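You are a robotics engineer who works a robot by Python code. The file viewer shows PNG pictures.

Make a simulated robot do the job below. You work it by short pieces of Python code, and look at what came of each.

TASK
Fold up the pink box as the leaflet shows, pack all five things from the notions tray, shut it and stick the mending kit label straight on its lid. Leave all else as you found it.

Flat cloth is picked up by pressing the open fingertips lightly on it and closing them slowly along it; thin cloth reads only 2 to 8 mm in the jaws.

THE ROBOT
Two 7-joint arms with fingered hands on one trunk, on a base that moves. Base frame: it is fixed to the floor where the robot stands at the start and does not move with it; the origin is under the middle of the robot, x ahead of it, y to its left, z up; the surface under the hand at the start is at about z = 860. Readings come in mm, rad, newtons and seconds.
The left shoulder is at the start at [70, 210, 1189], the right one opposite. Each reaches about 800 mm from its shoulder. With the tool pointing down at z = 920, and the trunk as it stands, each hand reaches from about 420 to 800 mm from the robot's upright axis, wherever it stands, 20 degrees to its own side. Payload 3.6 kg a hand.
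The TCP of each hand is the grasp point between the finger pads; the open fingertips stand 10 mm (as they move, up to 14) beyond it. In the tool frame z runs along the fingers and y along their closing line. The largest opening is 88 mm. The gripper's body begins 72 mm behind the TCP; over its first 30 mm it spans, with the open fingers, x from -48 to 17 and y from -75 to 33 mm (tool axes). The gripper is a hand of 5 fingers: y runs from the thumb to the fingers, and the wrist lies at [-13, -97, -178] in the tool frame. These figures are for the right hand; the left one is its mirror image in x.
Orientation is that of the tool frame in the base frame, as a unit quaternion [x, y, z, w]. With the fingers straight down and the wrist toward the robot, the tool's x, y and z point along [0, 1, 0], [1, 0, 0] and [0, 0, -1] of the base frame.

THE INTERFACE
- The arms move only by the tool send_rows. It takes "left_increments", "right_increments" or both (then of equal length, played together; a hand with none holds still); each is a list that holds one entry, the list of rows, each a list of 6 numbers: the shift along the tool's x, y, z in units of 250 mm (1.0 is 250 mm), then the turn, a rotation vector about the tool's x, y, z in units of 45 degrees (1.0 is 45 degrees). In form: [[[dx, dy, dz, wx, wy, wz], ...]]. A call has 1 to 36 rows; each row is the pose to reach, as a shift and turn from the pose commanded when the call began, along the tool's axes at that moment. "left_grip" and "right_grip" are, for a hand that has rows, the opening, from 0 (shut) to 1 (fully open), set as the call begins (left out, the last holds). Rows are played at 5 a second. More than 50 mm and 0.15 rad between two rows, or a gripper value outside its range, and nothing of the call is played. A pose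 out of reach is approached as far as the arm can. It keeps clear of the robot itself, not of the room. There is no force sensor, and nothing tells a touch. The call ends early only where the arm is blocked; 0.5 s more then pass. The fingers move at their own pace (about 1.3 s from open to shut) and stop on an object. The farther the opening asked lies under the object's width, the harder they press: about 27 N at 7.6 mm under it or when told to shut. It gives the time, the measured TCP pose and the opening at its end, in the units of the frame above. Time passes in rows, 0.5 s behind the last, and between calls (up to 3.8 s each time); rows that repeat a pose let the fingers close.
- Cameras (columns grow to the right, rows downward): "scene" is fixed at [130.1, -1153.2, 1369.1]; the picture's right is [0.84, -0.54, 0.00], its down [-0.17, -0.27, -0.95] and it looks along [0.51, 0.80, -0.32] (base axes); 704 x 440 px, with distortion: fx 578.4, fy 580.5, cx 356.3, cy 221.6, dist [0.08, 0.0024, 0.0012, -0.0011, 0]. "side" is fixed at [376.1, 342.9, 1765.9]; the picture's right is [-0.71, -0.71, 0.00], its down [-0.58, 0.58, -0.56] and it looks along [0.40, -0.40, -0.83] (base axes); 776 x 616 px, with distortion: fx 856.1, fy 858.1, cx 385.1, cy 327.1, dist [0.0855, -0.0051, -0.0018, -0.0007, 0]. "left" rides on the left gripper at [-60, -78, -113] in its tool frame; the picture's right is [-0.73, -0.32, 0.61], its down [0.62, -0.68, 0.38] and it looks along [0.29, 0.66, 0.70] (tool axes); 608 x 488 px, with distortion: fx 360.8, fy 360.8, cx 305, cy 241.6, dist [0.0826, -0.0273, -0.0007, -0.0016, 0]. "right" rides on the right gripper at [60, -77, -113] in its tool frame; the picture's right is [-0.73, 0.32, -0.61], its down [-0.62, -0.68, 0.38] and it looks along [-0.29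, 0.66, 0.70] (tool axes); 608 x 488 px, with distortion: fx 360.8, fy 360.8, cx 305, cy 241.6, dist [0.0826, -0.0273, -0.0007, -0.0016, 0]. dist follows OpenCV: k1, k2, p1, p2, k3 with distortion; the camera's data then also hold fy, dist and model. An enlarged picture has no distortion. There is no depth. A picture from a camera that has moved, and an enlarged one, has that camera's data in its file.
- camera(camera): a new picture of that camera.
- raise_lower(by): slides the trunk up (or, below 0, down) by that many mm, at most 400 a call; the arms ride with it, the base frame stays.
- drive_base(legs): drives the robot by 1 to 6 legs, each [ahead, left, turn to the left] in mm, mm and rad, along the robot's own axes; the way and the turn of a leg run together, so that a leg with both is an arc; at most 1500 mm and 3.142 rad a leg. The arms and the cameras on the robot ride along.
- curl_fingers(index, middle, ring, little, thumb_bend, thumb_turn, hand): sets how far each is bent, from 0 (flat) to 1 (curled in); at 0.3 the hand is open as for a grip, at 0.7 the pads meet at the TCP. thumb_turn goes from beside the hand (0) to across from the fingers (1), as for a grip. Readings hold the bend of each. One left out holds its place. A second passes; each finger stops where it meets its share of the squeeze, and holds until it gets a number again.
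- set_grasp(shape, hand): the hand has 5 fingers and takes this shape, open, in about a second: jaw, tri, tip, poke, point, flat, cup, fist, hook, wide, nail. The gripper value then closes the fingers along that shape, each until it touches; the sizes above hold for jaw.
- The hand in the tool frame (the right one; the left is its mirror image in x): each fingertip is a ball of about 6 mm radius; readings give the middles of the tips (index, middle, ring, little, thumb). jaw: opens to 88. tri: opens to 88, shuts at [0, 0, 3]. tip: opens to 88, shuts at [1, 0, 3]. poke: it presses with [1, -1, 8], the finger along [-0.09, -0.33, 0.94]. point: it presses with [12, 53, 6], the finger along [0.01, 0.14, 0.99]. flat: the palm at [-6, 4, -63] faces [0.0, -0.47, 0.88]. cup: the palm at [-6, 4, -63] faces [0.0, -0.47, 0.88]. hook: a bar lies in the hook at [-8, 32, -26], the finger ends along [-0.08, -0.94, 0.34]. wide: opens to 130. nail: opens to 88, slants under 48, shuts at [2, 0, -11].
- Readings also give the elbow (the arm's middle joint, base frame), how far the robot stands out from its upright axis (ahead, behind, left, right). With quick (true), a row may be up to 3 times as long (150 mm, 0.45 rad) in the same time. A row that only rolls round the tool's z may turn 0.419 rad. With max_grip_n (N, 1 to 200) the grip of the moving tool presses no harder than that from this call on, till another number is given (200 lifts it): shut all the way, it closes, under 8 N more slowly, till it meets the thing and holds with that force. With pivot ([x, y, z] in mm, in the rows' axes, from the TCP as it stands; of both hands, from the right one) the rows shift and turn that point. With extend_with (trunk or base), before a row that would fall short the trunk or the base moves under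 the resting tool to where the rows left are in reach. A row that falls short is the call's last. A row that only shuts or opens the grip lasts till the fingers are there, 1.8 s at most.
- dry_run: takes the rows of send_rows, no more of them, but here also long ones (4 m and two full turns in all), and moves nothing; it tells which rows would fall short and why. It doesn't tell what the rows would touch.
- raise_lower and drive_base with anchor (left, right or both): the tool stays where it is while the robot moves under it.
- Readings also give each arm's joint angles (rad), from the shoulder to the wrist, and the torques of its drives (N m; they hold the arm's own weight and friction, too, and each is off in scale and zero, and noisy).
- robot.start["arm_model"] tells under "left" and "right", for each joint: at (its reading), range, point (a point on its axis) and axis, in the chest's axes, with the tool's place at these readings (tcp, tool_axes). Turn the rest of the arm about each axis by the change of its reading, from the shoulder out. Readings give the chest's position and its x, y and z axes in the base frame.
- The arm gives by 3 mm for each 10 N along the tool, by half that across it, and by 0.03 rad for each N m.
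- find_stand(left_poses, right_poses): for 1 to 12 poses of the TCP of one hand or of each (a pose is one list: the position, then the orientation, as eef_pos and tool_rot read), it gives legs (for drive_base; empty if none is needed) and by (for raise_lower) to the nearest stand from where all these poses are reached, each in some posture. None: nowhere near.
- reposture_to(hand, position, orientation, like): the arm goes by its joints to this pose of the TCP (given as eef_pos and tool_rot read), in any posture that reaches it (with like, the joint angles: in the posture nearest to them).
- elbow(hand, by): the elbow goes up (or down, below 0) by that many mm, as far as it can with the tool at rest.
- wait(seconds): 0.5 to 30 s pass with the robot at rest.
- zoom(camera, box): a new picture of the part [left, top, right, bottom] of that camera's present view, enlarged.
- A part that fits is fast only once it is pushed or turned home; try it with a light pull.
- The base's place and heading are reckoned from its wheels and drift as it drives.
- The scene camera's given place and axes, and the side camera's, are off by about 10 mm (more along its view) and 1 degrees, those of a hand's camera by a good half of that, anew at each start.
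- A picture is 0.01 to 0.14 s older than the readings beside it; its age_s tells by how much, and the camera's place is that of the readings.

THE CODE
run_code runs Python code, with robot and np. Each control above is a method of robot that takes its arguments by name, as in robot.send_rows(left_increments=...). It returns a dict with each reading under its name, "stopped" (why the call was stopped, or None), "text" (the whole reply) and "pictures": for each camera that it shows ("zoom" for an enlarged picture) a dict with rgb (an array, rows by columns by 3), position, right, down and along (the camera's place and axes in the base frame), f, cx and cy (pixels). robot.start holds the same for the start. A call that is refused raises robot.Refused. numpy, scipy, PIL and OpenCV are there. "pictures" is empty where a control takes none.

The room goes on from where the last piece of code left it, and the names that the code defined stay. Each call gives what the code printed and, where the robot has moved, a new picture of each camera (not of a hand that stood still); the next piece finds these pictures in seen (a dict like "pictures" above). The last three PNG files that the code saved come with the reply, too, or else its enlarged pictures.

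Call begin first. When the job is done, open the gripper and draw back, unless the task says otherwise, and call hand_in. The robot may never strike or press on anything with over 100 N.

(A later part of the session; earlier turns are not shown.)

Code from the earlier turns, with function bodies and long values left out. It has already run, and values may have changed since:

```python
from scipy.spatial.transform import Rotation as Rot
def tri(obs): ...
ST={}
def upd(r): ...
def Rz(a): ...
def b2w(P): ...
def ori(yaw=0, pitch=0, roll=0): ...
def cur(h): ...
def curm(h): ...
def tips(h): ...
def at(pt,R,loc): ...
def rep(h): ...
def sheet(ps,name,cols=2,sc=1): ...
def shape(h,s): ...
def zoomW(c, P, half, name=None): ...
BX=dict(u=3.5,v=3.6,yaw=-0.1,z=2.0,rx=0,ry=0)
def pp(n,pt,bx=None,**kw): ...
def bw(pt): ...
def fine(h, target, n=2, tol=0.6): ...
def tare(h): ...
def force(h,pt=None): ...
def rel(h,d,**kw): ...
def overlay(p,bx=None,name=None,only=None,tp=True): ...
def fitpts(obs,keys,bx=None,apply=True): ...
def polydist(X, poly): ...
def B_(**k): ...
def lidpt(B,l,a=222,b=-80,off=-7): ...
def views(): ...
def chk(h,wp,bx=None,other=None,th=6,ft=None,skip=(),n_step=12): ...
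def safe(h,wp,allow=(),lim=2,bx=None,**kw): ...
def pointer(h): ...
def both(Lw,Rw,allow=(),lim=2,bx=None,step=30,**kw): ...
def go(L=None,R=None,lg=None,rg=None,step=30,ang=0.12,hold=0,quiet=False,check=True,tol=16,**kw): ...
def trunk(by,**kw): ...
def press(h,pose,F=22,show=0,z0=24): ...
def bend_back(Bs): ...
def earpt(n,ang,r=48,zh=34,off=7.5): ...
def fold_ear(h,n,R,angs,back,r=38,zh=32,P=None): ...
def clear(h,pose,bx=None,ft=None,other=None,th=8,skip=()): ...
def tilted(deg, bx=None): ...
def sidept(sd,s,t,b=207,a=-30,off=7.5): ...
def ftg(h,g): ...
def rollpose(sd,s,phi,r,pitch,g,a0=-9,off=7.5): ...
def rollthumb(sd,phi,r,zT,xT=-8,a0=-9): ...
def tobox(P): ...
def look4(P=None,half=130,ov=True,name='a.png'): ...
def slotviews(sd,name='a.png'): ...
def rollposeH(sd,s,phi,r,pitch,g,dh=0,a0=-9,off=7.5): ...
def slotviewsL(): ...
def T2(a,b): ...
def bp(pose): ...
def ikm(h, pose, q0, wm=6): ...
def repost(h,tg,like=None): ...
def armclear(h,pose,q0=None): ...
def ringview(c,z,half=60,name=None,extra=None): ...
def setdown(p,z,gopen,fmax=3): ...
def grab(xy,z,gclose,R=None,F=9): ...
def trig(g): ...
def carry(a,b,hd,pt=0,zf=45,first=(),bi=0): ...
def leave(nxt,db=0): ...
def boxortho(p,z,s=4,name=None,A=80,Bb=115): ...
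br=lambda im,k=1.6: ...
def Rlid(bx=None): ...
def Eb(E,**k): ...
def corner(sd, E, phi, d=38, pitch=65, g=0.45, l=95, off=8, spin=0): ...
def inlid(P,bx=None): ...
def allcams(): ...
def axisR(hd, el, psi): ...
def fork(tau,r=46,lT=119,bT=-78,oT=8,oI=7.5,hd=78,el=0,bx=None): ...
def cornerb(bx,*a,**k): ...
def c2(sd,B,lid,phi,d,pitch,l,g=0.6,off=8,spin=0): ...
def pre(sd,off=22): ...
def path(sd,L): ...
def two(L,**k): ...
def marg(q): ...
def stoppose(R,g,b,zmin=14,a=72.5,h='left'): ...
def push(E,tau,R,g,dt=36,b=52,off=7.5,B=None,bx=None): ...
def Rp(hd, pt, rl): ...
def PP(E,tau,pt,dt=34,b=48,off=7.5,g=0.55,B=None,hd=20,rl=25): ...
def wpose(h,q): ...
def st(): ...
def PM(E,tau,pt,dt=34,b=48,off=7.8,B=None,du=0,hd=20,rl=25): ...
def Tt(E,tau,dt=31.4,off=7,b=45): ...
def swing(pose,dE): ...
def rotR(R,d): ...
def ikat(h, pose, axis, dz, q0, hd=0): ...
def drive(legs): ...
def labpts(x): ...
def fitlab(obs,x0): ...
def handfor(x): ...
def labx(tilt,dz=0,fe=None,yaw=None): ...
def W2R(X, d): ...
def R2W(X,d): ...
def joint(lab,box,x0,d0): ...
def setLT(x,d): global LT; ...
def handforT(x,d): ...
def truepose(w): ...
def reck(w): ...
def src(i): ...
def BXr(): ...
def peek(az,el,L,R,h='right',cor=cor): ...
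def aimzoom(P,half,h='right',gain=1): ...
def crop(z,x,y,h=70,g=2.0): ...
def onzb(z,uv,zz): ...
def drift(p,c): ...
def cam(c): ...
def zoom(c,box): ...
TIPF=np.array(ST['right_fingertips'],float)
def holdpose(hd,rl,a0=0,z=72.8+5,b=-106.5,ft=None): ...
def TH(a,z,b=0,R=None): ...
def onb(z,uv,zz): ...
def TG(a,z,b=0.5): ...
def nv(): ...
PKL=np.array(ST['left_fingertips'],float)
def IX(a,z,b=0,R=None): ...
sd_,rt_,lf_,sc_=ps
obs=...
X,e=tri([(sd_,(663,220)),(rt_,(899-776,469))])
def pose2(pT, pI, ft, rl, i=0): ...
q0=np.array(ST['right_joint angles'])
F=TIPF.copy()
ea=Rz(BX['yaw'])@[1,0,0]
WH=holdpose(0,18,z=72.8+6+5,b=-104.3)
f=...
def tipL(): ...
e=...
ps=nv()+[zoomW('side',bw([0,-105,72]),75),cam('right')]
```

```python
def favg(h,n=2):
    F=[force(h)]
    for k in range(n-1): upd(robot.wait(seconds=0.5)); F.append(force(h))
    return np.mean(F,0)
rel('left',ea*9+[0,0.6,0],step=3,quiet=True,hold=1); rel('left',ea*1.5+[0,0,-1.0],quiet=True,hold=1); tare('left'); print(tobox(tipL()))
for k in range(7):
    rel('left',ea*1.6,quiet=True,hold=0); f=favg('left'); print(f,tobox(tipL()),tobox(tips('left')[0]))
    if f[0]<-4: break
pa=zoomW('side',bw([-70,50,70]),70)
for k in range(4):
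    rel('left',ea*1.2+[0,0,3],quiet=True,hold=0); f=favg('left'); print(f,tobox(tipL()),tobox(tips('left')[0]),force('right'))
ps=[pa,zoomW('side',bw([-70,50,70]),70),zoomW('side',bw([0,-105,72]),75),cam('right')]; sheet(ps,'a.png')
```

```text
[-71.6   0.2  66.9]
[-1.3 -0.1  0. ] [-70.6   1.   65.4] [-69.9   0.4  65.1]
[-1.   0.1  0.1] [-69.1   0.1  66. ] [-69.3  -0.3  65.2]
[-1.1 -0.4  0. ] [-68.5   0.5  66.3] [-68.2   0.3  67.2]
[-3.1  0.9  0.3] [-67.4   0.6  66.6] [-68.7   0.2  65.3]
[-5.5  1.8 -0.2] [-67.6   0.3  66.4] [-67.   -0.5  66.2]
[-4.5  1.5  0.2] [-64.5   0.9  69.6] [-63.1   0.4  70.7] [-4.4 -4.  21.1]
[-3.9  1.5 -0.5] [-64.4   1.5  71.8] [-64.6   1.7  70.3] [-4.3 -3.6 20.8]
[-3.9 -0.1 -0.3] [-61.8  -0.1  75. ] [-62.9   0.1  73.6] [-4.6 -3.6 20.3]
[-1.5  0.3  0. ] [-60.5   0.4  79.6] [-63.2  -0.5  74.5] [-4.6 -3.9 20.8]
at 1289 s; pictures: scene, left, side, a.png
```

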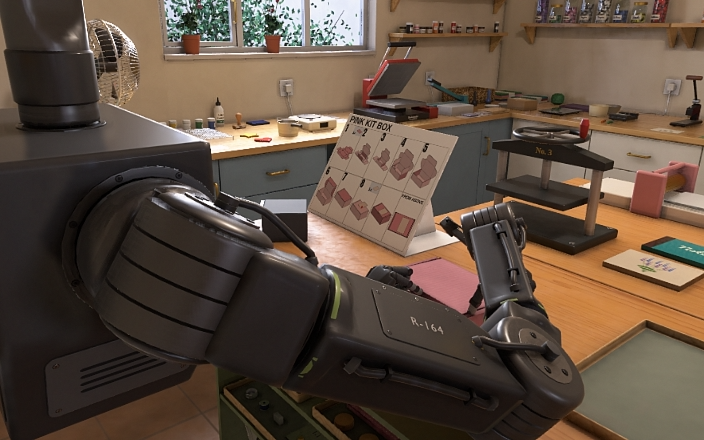

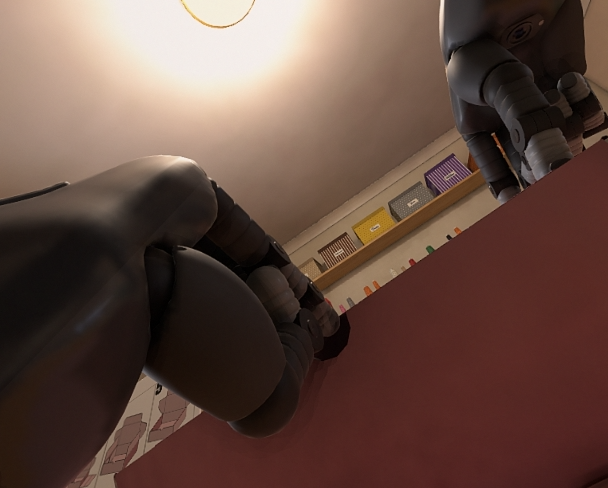

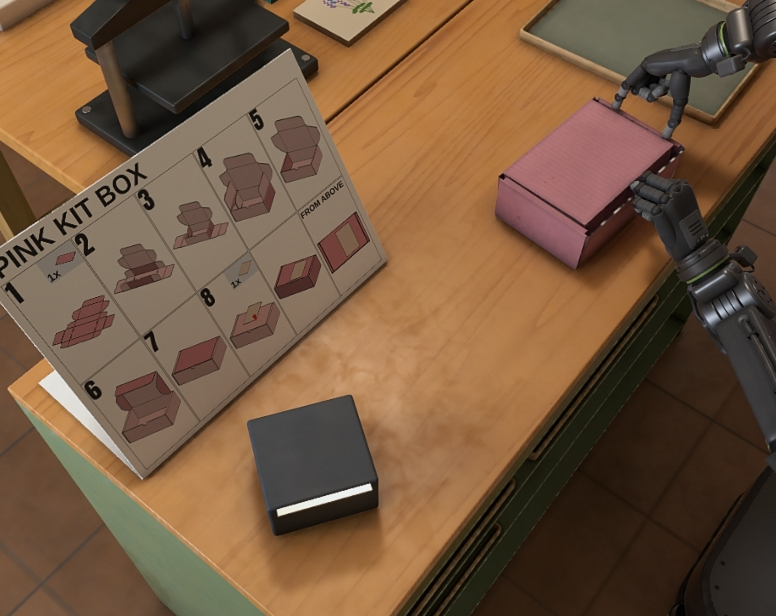

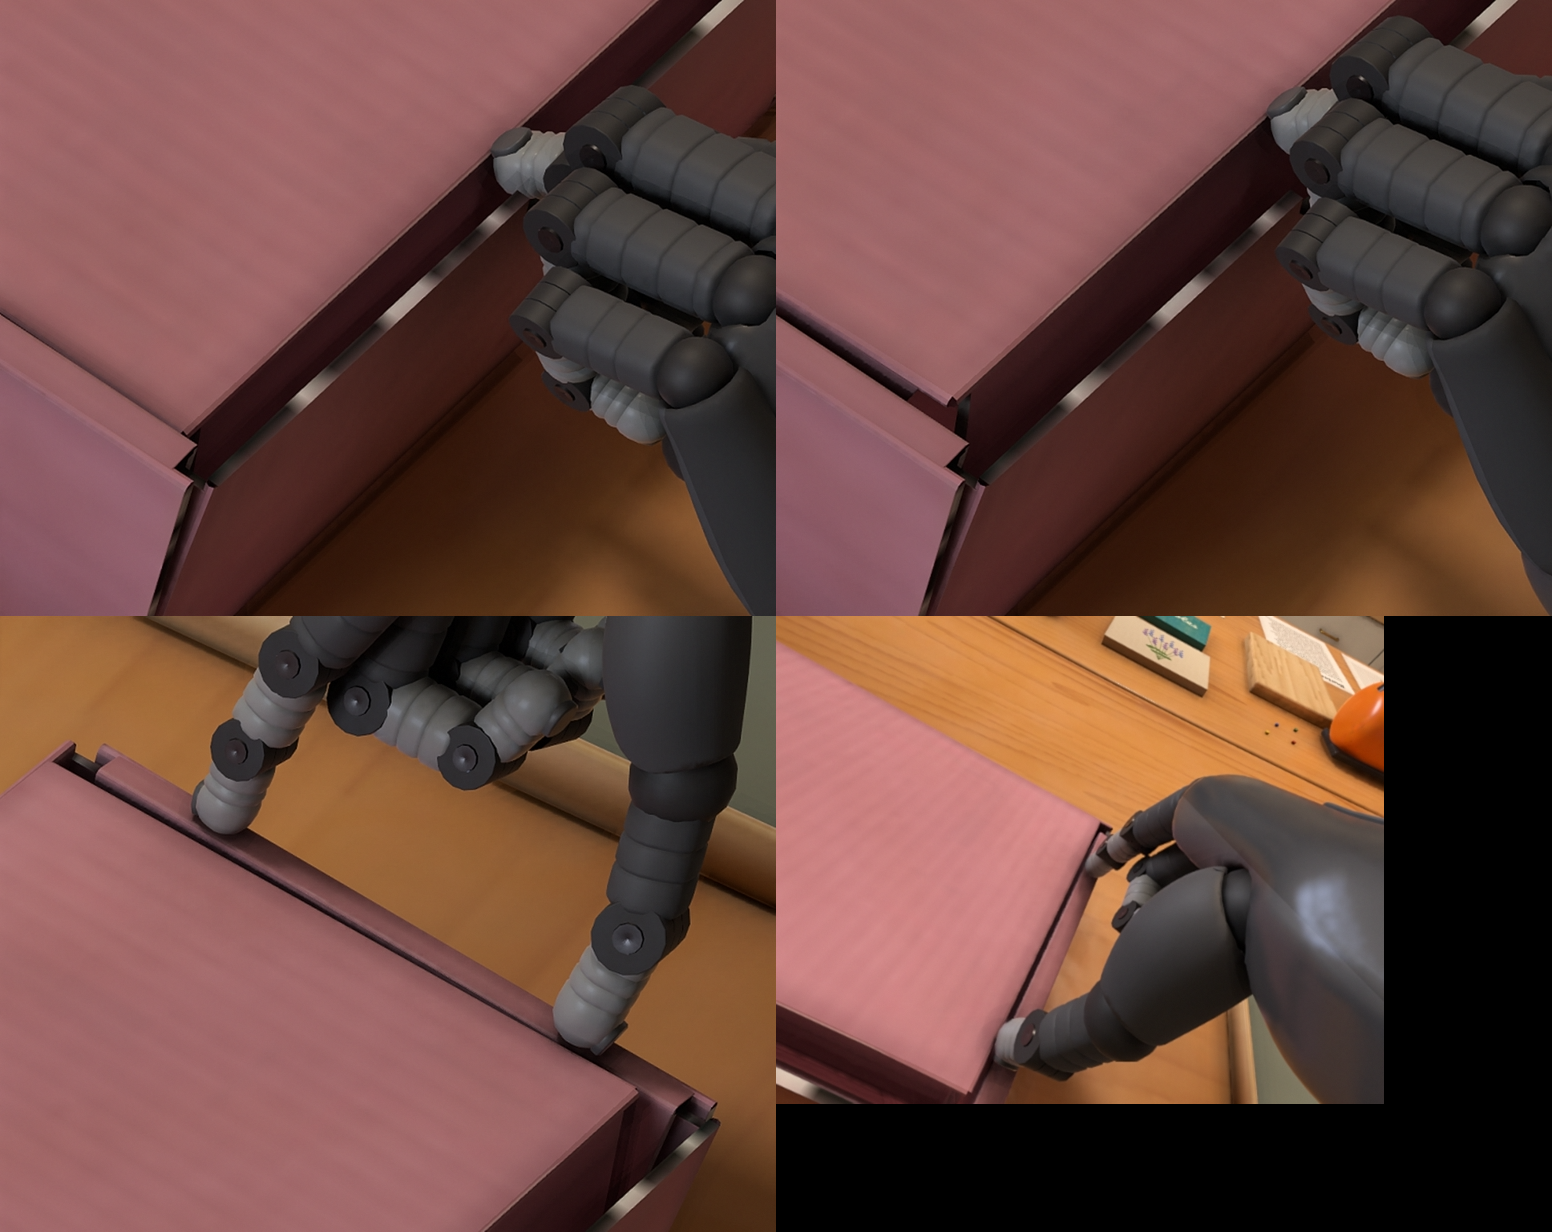

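```python
eb=Rz(BX['yaw'])@[0,1,0]
P,R=cur('right'); c=tips('right')[[0,4]].mean(0)
def rolled(d):
    Q=Rot.from_rotvec(ea*np.radians(d)).as_matrix()
    cm=P+R@((TIPF[0]+TIPF[4])/2)
    return (cm+Q@(P-cm)-eb*np.radians(d)*7.5,Q@R)
print(rolled(16)[1][:,2],R[:,2])
go(R=[rolled(8),rolled(16)],ang=0.04,hold=1,quiet=True)
print(force('right'),tobox(tips('right')[[0,4]]).round(1).tolist(),force('left'),tobox(tips('left')[0]))
for k in range(3):
    rel('left',ea*1.3+[0,0,3],quiet=True,hold=0); f=favg('left'); print(f,tobox(tipL()),tobox(tips('left')[0]),force('right'))
ps=[zoomW('side',bw([0,0,70]),140),zoomW('side',bw([-70,50,70]),70),zoomW('side',bw([0,-105,72]),75),cam('right')]; sheet(ps,'a.png')
```

```text
[ 0.1  0.6 -0.8] [ 0.   0.3 -1. ]
[-1.2 -4.4 17.8] [[41.1, -109.6, 76.1], [-40.6, -105.8, 78.1]] [-2.8  0.2 -0.4] [-60.    0.5  78.6]
[-5.5 -0.2 -0.3] [-60.4   0.8  83. ] [-61.6   0.9  82.6] [-0.4 -2.5 17.2]
[-0.6 -0.1 -0.3] [-58.4   1.2  83.7] [-59.1   1.3  82.4] [ 2.6 -0.7  8.2]
[-1.4  0.4 -0.5] [-56.3   1.   87.7] [-57.    1.1  86.4] [4.5 0.2 7.9]
at 1296 s; pictures: scene, right, left, side, a.png
```

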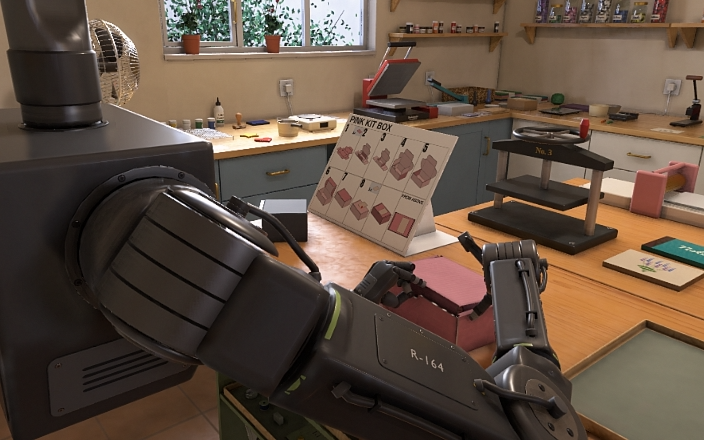

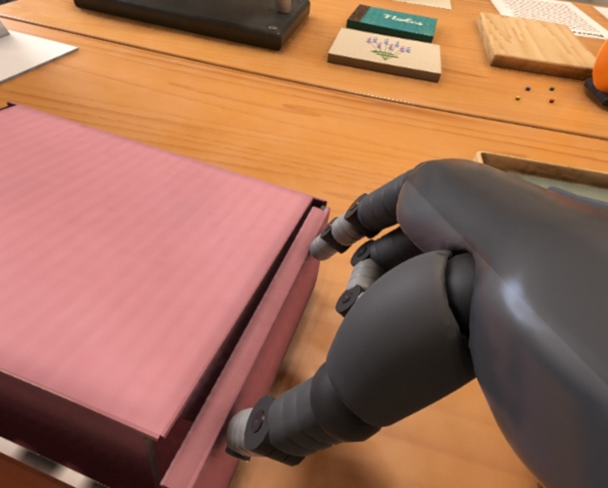

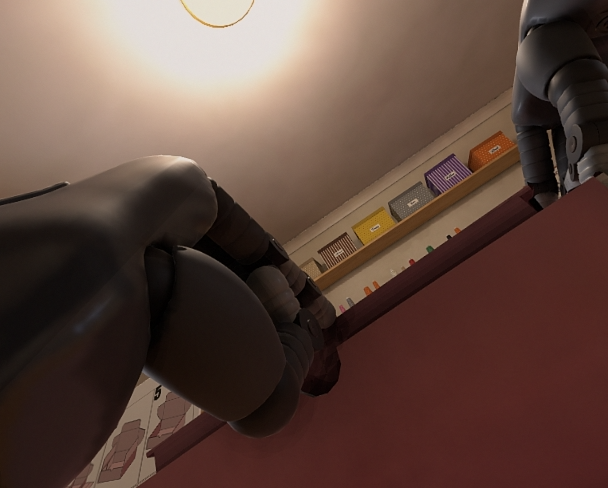

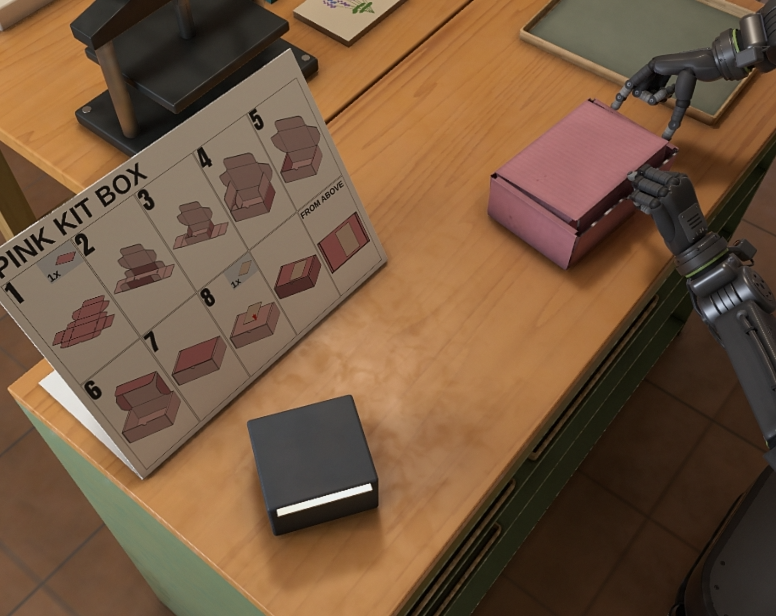

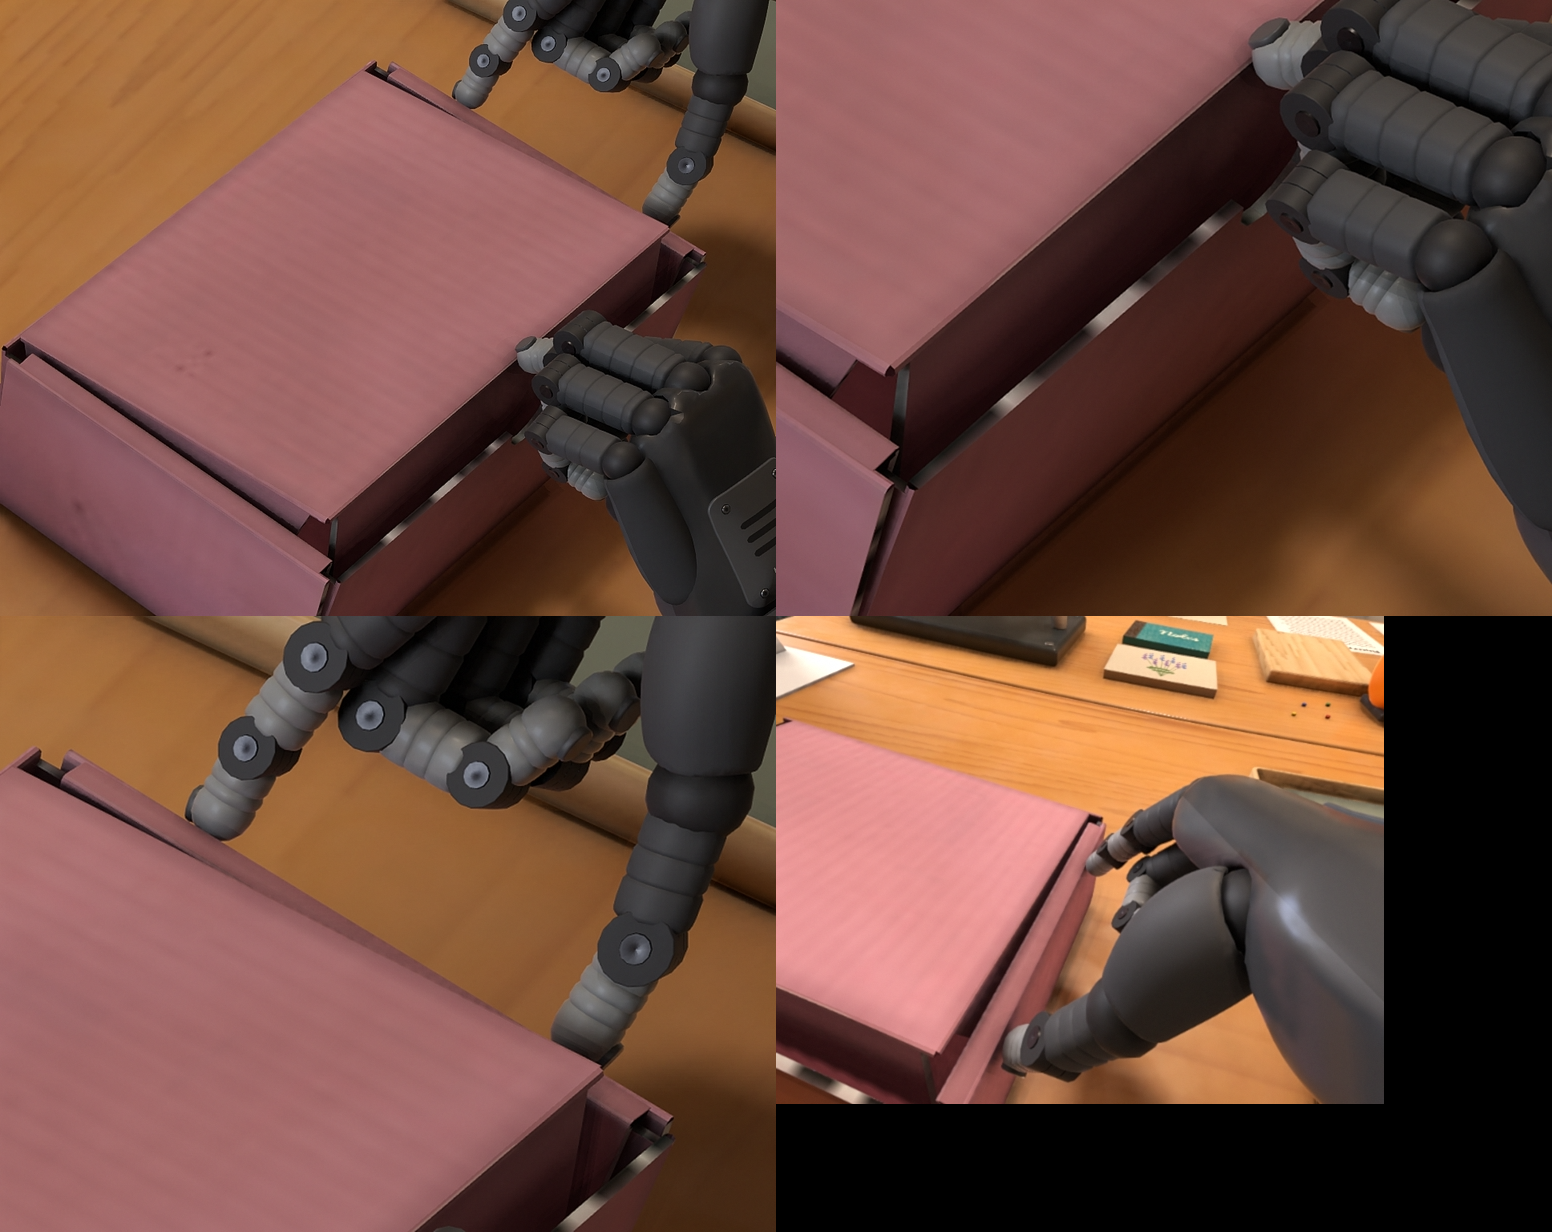

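```python
rel('right',-eb*14+[0,0,4],step=5,quiet=True); rel('right',-eb*25+[0,0,25],step=10,quiet=True,hold=1)
rel('left',-ea*8,step=3,quiet=True,hold=1); rel('left',-ea*30,step=10,quiet=True,hold=1)
ps=[zoomW('side',bw([0,0,50]),160),cam('right'),cam('left'),zoomW('scene',bw([0,0,50]),150)]
sheet(ps,'a.png')
```

```text
at 1301 s; pictures: scene, right, left, side, a.png
```

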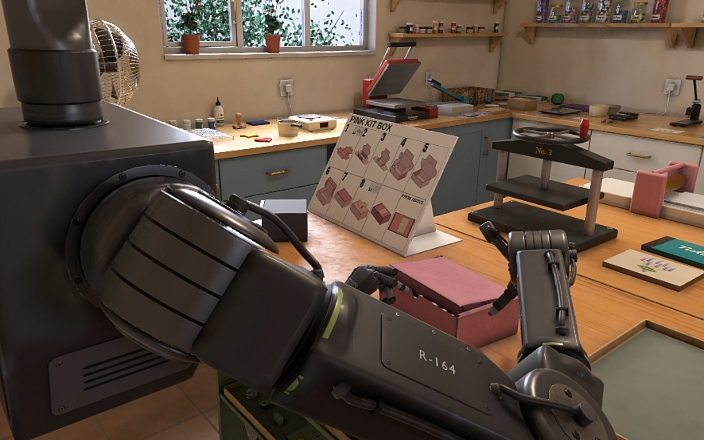

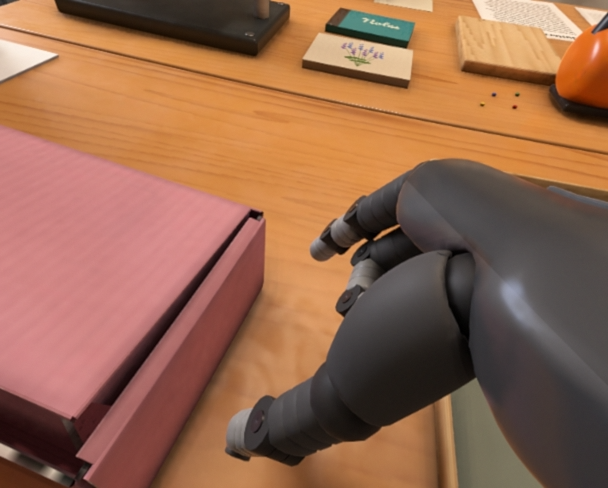

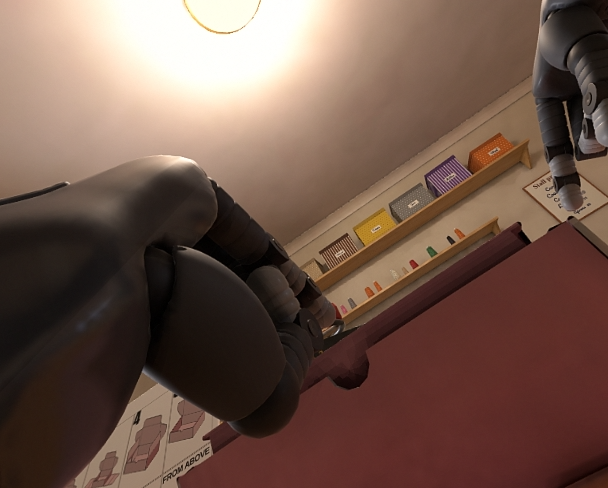

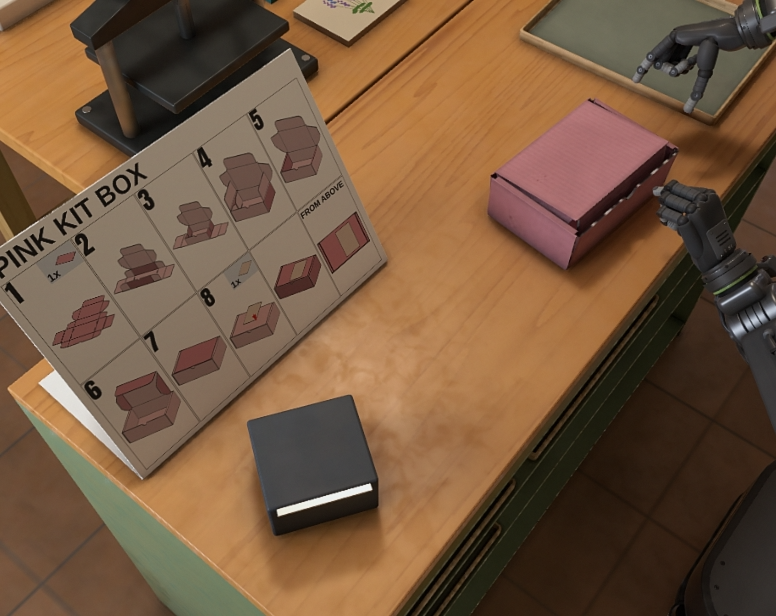

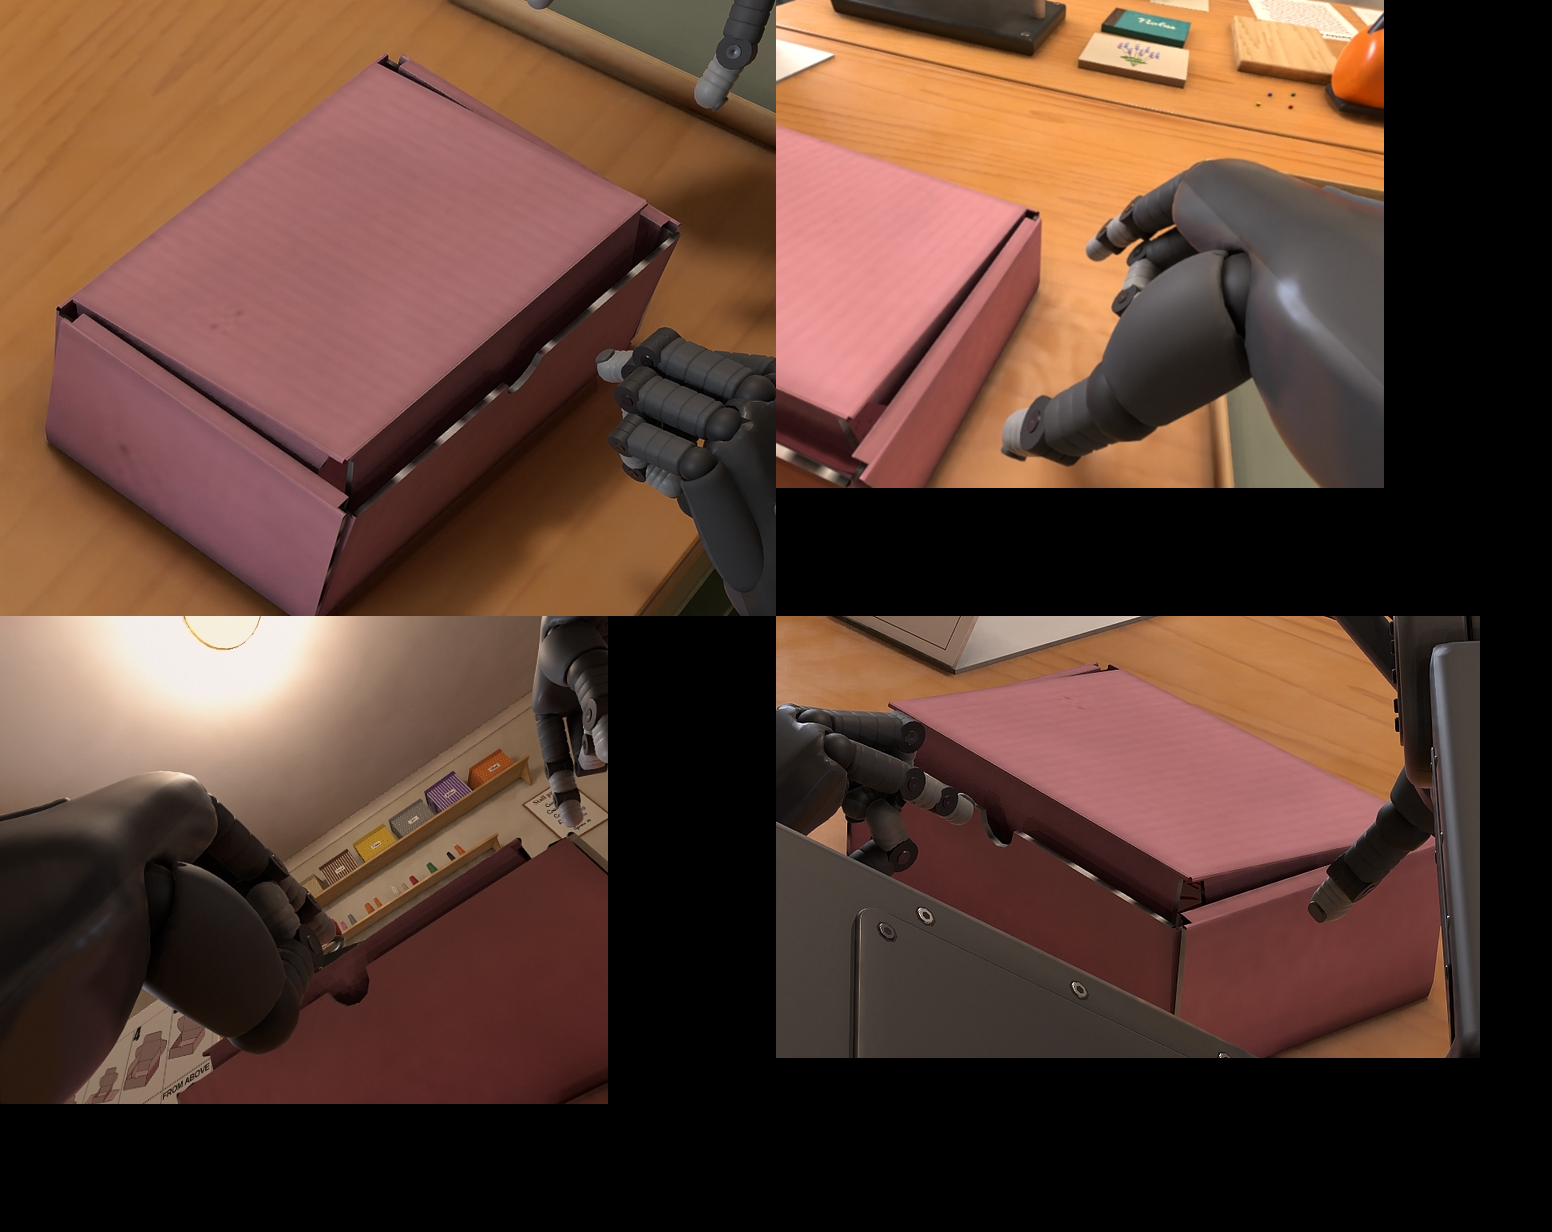

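```python
sd_,rt_,lf_,sc_=ps
obs=[(sd_,'sL',(71,177.5),(58,311)),(sd_,'sL',(-71,177.5),(343,514)),(sd_,'sR',(71,-177.5),(404,56)),(sd_,'sR',(-71,-177.5),(679,224)),(sd_,'sL',(71,108),(48,440)),
(sd_,'lid',(139.5,97,-1),(73,300)),(sd_,'lid',(275,97,-1),(345,460)),(sd_,'lid',(139.5,-97,-1),(377,64)),(sd_,'lid',(275,-97,-1),(646,203)),
(sd_,'F',(-139,11),(505,384)),(sd_,'F',(-139,-11),(544,350)),(sd_,'F',(-139,105),(353,515)),(sd_,'F',(-139,-105),(677,233)),
(rt_,'lid',(275,-97,-1),(851-776,417)),(rt_,'lid',(139.5,-97,-1),(1024-776,210)),(rt_,'sR',(71,-177.5),(1040-776,219)),(rt_,'sR',(71,-108),(1040-776,285)),
(lf_,'F',(-139,-11),(365,962-616)),(lf_,'F',(-139,105),(178,1095-616)),(lf_,'F',(-139,-105),(565,838-616)),(lf_,'lid',(275,-97,-1),(518,839-616)),(lf_,'lid',(275,97,-1),(203,1055-616)),
(sc_,'lid',(139.5,97,-1),(1118-776,671-616)),(sc_,'lid',(275,97,-1),(890-776,704-616)),(sc_,'lid',(275,-97,-1),(1186-776,878-616)),(sc_,'sR',(-71,-177.5),(1185-776,927-616))]
fitpts(obs,['u','v','yaw','F','B','lid'])
print(tobox(pp('lid',[275,-97,0])), tobox(pp('F',[-139,0,0])), tobox(pp('B',[139.5,0,0])), 180-BX['B']-BX['lid'])
z=zoomW('scene',pp('lid',[272,-95,6]),40); z2=zoomW('side',pp('lid',[272,95,6]),35); z3=zoomW('side',pp('B',[139,100,0]),30)
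sheet([overlay(p,only=['lid','F','sR','sL','dL','dR','tuck']) for p in (sd_,z,z2,z3)],'a.png')
```

```text
{'u': -20.9, 'v': -66.9, 'yaw': -7.2, 'F': 86.6, 'B': 85.4, 'lid': 89.9} res mm [4.0, 1.4, 1.8, 0.7, 2.4, 1.3, 1.1, 1.4, 0.5, 0.3, 2.8, 1.1, 0.5, 2.7, 1.6, 0.3, 2.4, 0.9, 3.7, 2.2, 2.0, 2.5, 1.8, 1.0, 1.3, 1.3]
[-60.4 -97.   82.6] [-74.  -0.  71.] [74.7  0.  72.2] 4.699999999999989
at 1301 s; pictures: a.png
```

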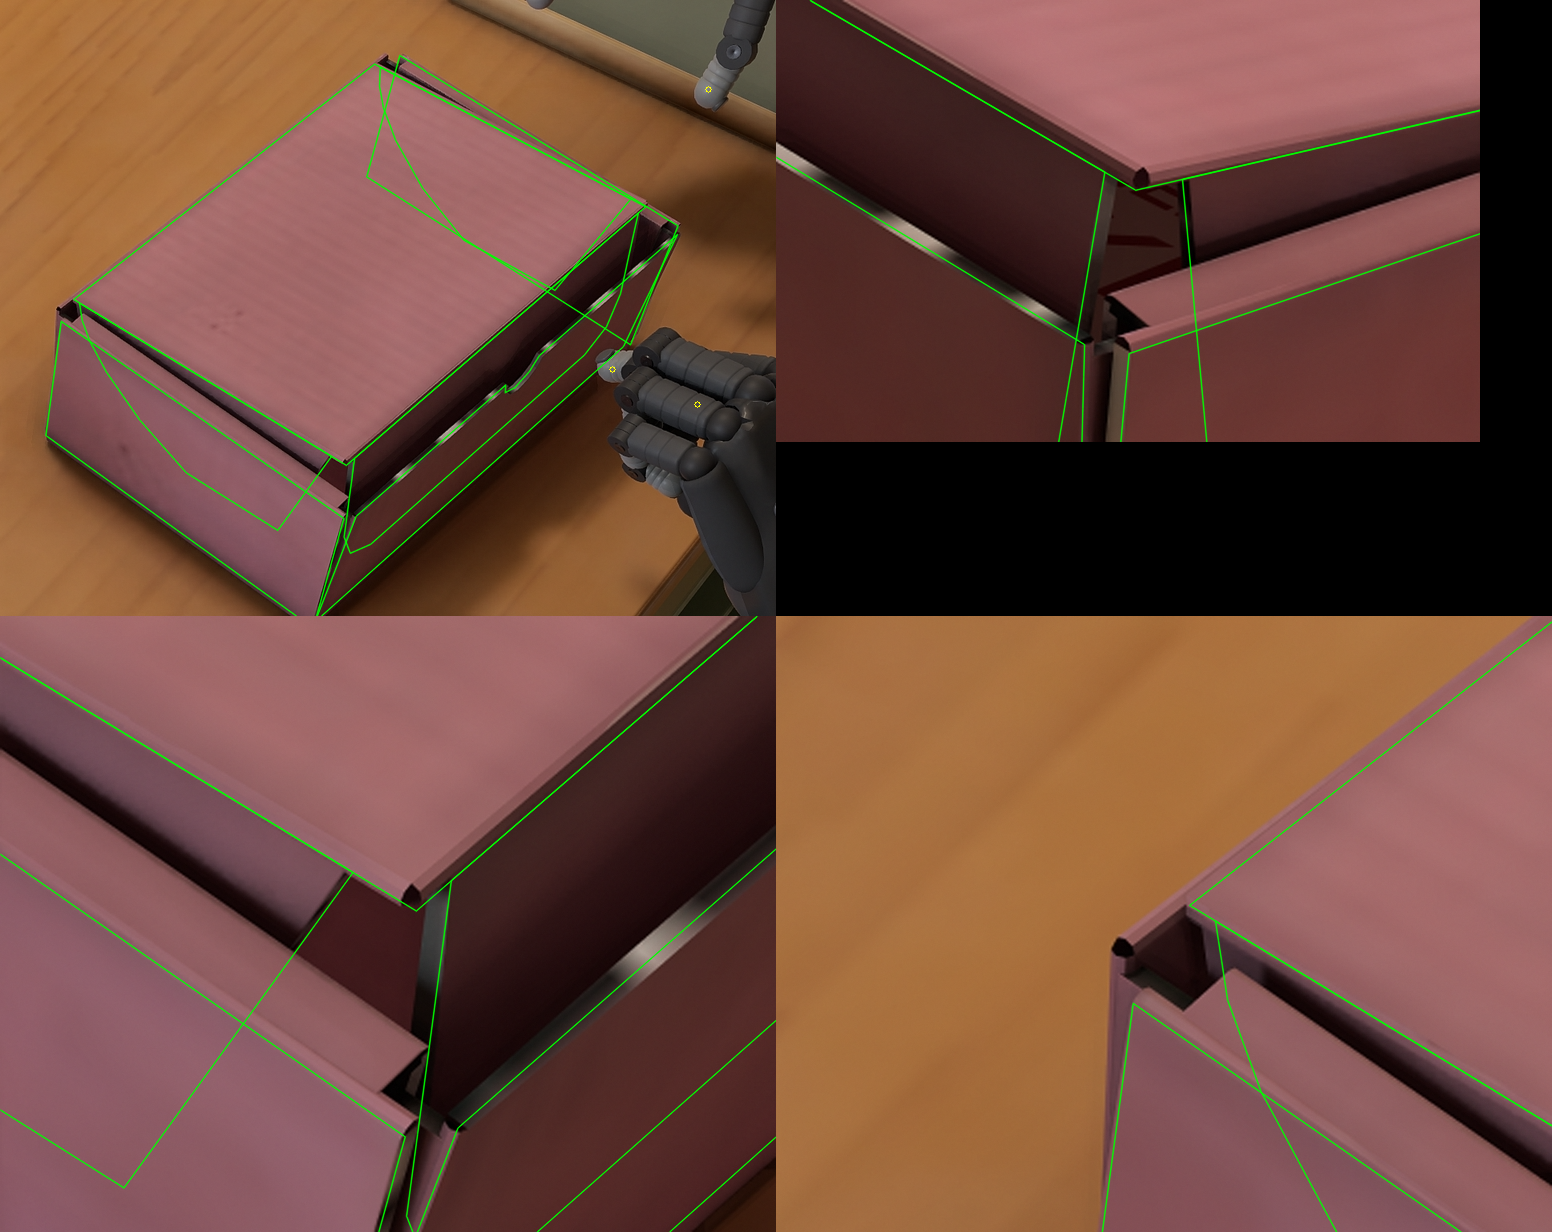

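```python
ea=Rz(BX['yaw'])@[1,0,0]; eb=Rz(BX['yaw'])@[0,1,0]; RI=ori(BX['yaw']-3,76)
def TK(E,dt,off,tau=90,b=0,R=None): return at(pp('tuck',[275+dt,b,-off],B_(lid=180-BX['B']-E,tuck=tau)),RI if R is None else R,PKL[0])
w0=TK(5.2,8,20); print(tobox(w0[0]+w0[1]@PKL[0]))
go(L=[w0],step=8,hold=1,quiet=True); off=w0[0]-curm('left')[0]; print(off)
go(L=[TK(5.2,9,9),TK(5.2,9,5)],step=3,hold=1,quiet=True); print(tobox(tipL()))
go(L=[TK(E,9,o) for E,o in ((8,3.5),(12,2),(16,0.8),(20,-0.5))],step=3,hold=1,quiet=True); print(tobox(tipL()),tobox(tips('left')[0]))
ps=[zoomW('side',bw([0,0,70]),160),cam('right'),cam('left'),zoomW('scene',bw([0,0,70]),150)]
sheet(ps,'a.png')
```

```text
[-80.9  -0.   77.5]
[ 2.5 -1.5  0.3]
[-68.2   0.8  73.7]
[-58.2  -1.4 108.6] [-58.9  -1.3 107.3]
at 1307 s; pictures: scene, left, side, a.png
```

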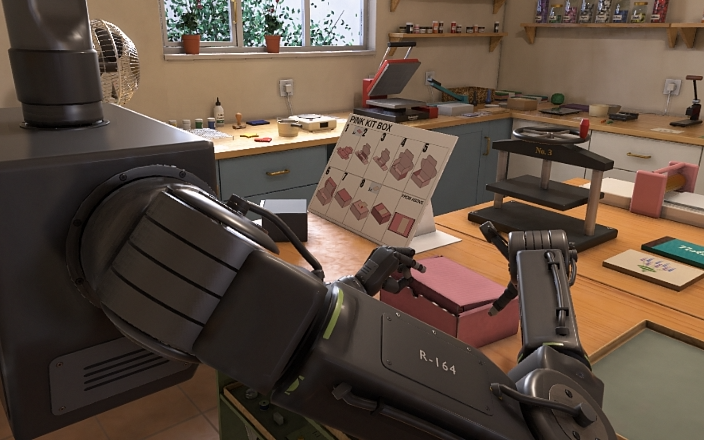

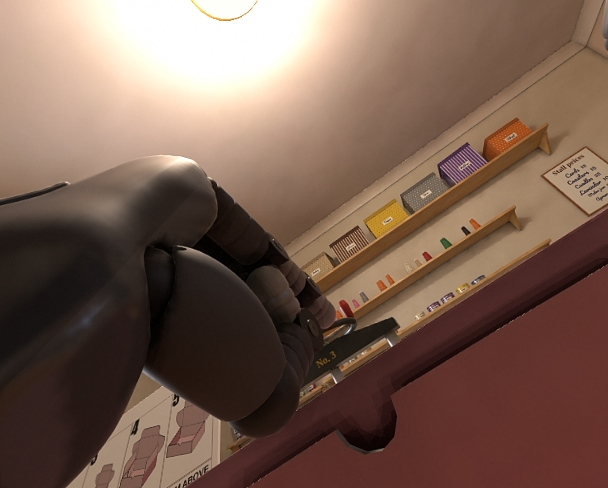

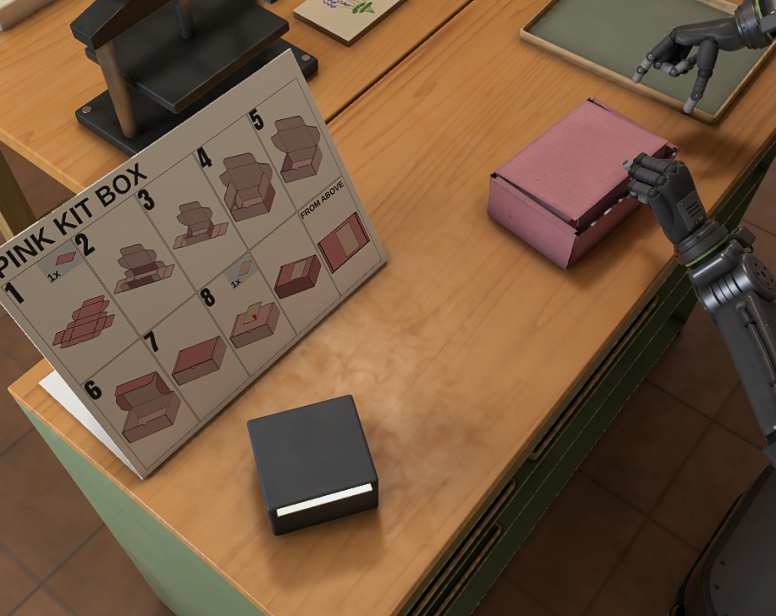

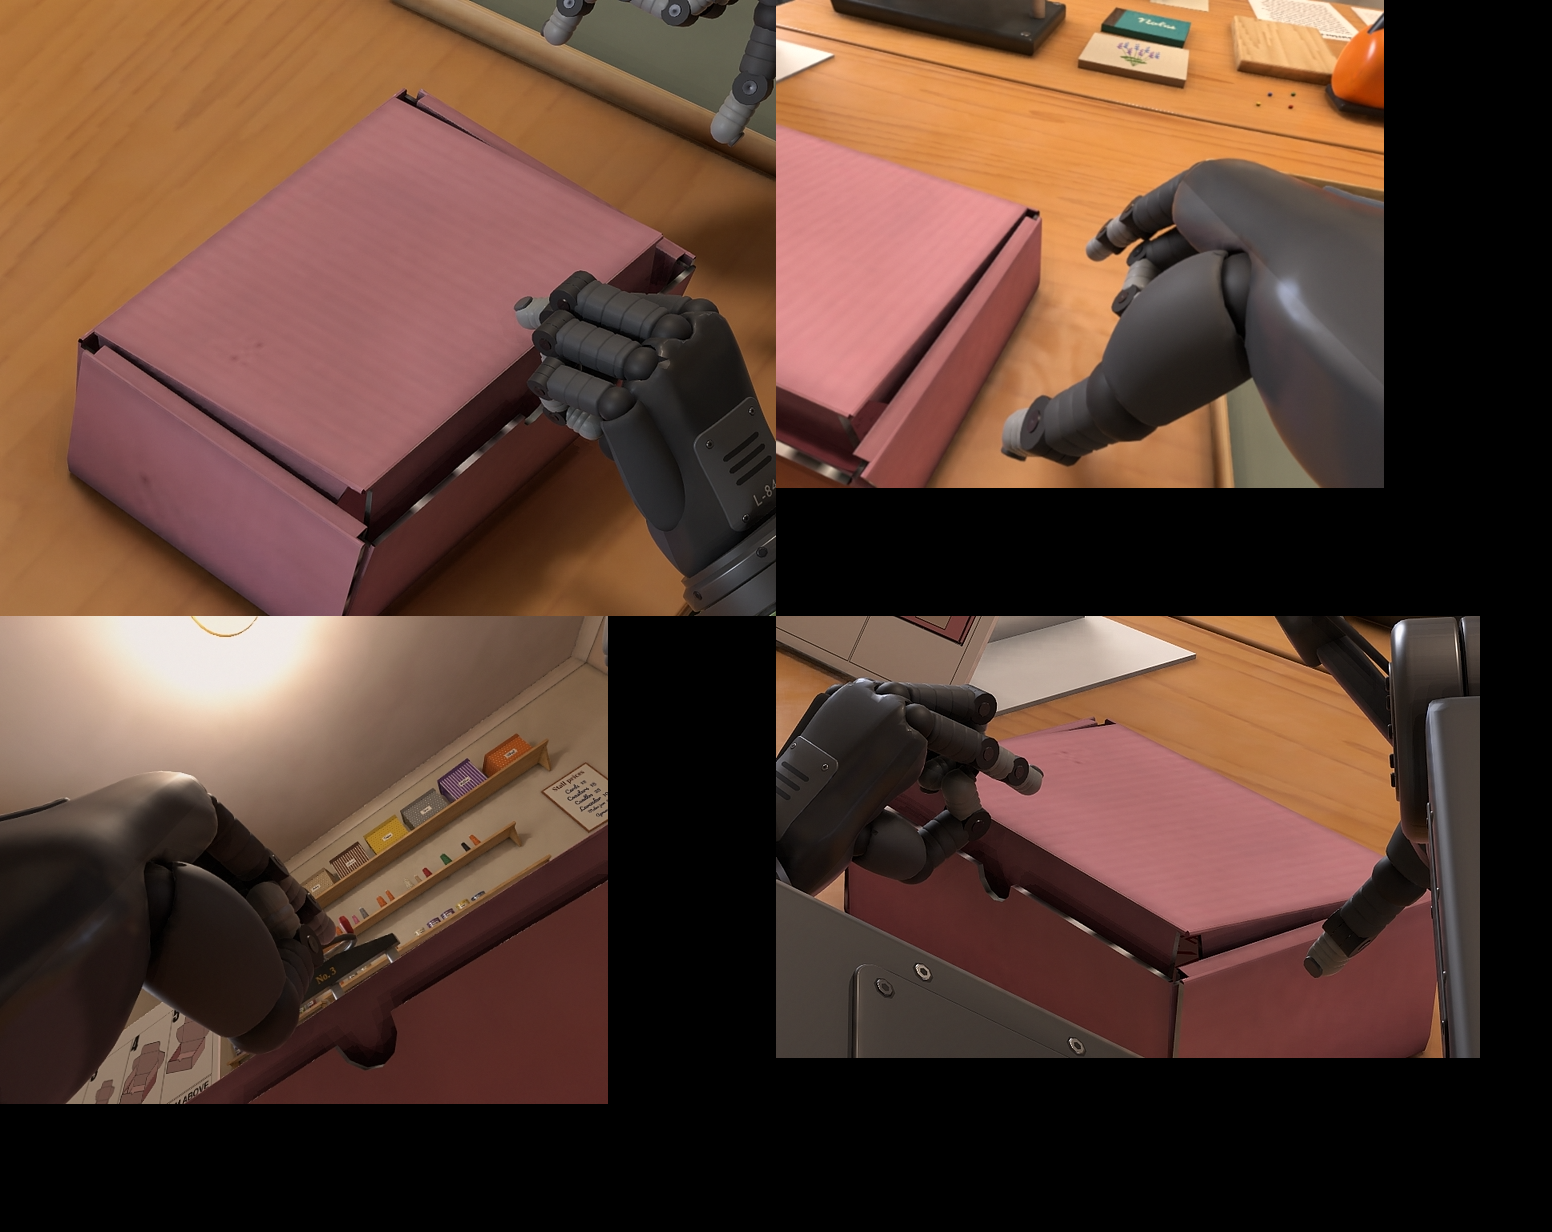

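```python
rel('left',-ea*40+[0,0,10],step=15,quiet=True)
shape('right','poke'); upd(robot.wait(seconds=1.0)); PKF=np.array(ST['right_fingertips'],float); print(PKF[0])
def SQZ(h,E,off,r=116,dep=1.5,hd=30,pt=40,rl=10,dE=0):
    s=1 if h=='left' else -1
    R=Rp(-s*hd,pt,-s*rl)
    if dE: R=Rot.from_rotvec(eb*np.radians(dE)).as_matrix()@R
    return at(pp('lid',[139.5+r,s*(98.5+off),dep],B_(lid=180-BX['B']-E)),R,(PKL if h=='left' else PKF)[0])
for hd,pt,rl in ((30,40,10),(30,55,10),(20,45,20),(40,50,10)):
  for h in ('left','right'):
    o=[]
    for E in (5.3,36):
        w=SQZ(h,E,6,hd=hd,pt=pt,rl=rl); q,e=ikm(h,w,np.array(ST[h+'_joint angles'])); o.append((round(e,1),round(marg(q),2),[c for c in clear(h,w,B_(lid=180-BX['B']-E),th=8) if not c.startswith('idx')]))
    print(hd,pt,rl,h,o,np.round(q,2))
print(tobox(pp('lid',[139.5+116,104.5,1.5],B_(lid=180-BX['B']-5.3))))
```

```text
right poke [0.68, 0.9, 0.92, 0.91, 1.0, 0.92] [[1.2, 3.8, 4.0], [-7.9, -2.5, -35.1], [-21.3, -6.2, -42.2], [-32.9, -6.7, -45.8], [10.4, 0.7, -32.0]] 0.2
[2.2 0.2 2.9]
30 40 10 left [(0.0, 0.77, []), (0.0, 0.77, [])] [ 0.6  0.7 -0.5  1.5  1.7 -0.6 -0.7]
30 40 10 right [(0.0, 0.78, []), (0.0, 0.76, [])] [ 0.8  0.6 -0.9  1.8  0.3 -0.6  0.8]
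30 55 10 left [(0.0, 0.63, []), (0.0, 0.68, [])] [ 0.5  0.5 -0.1  1.4  1.8 -0.7 -1.1]
30 55 10 right [(0.0, 0.76, []), (0.0, 0.8, [])] [ 0.5  0.4 -0.7  1.7  0.  -0.3  0.7]
20 45 20 left [(0.0, 0.76, []), (0.0, 0.79, [])] [ 0.5  0.6 -0.3  1.5  1.7 -0.6 -0.7]
20 45 20 right [(0.0, 0.79, []), (0.0, 0.76, [])] [ 0.6  0.5 -0.8  1.8  0.1 -0.5  0.9]
40 50 10 left [(0.0, 0.48, []), (0.0, 0.51, [])] [ 0.6  0.5 -0.3  1.2  2.  -0.9 -1.2]
40 50 10 right [(0.0, 0.9, []), (0.0, 0.86, [])] [ 0.8  0.6 -1.   1.6  0.5 -0.2  0.6]
[-40.9 104.5  80.8]
at 1310 s; pictures: scene, right, left, side
```

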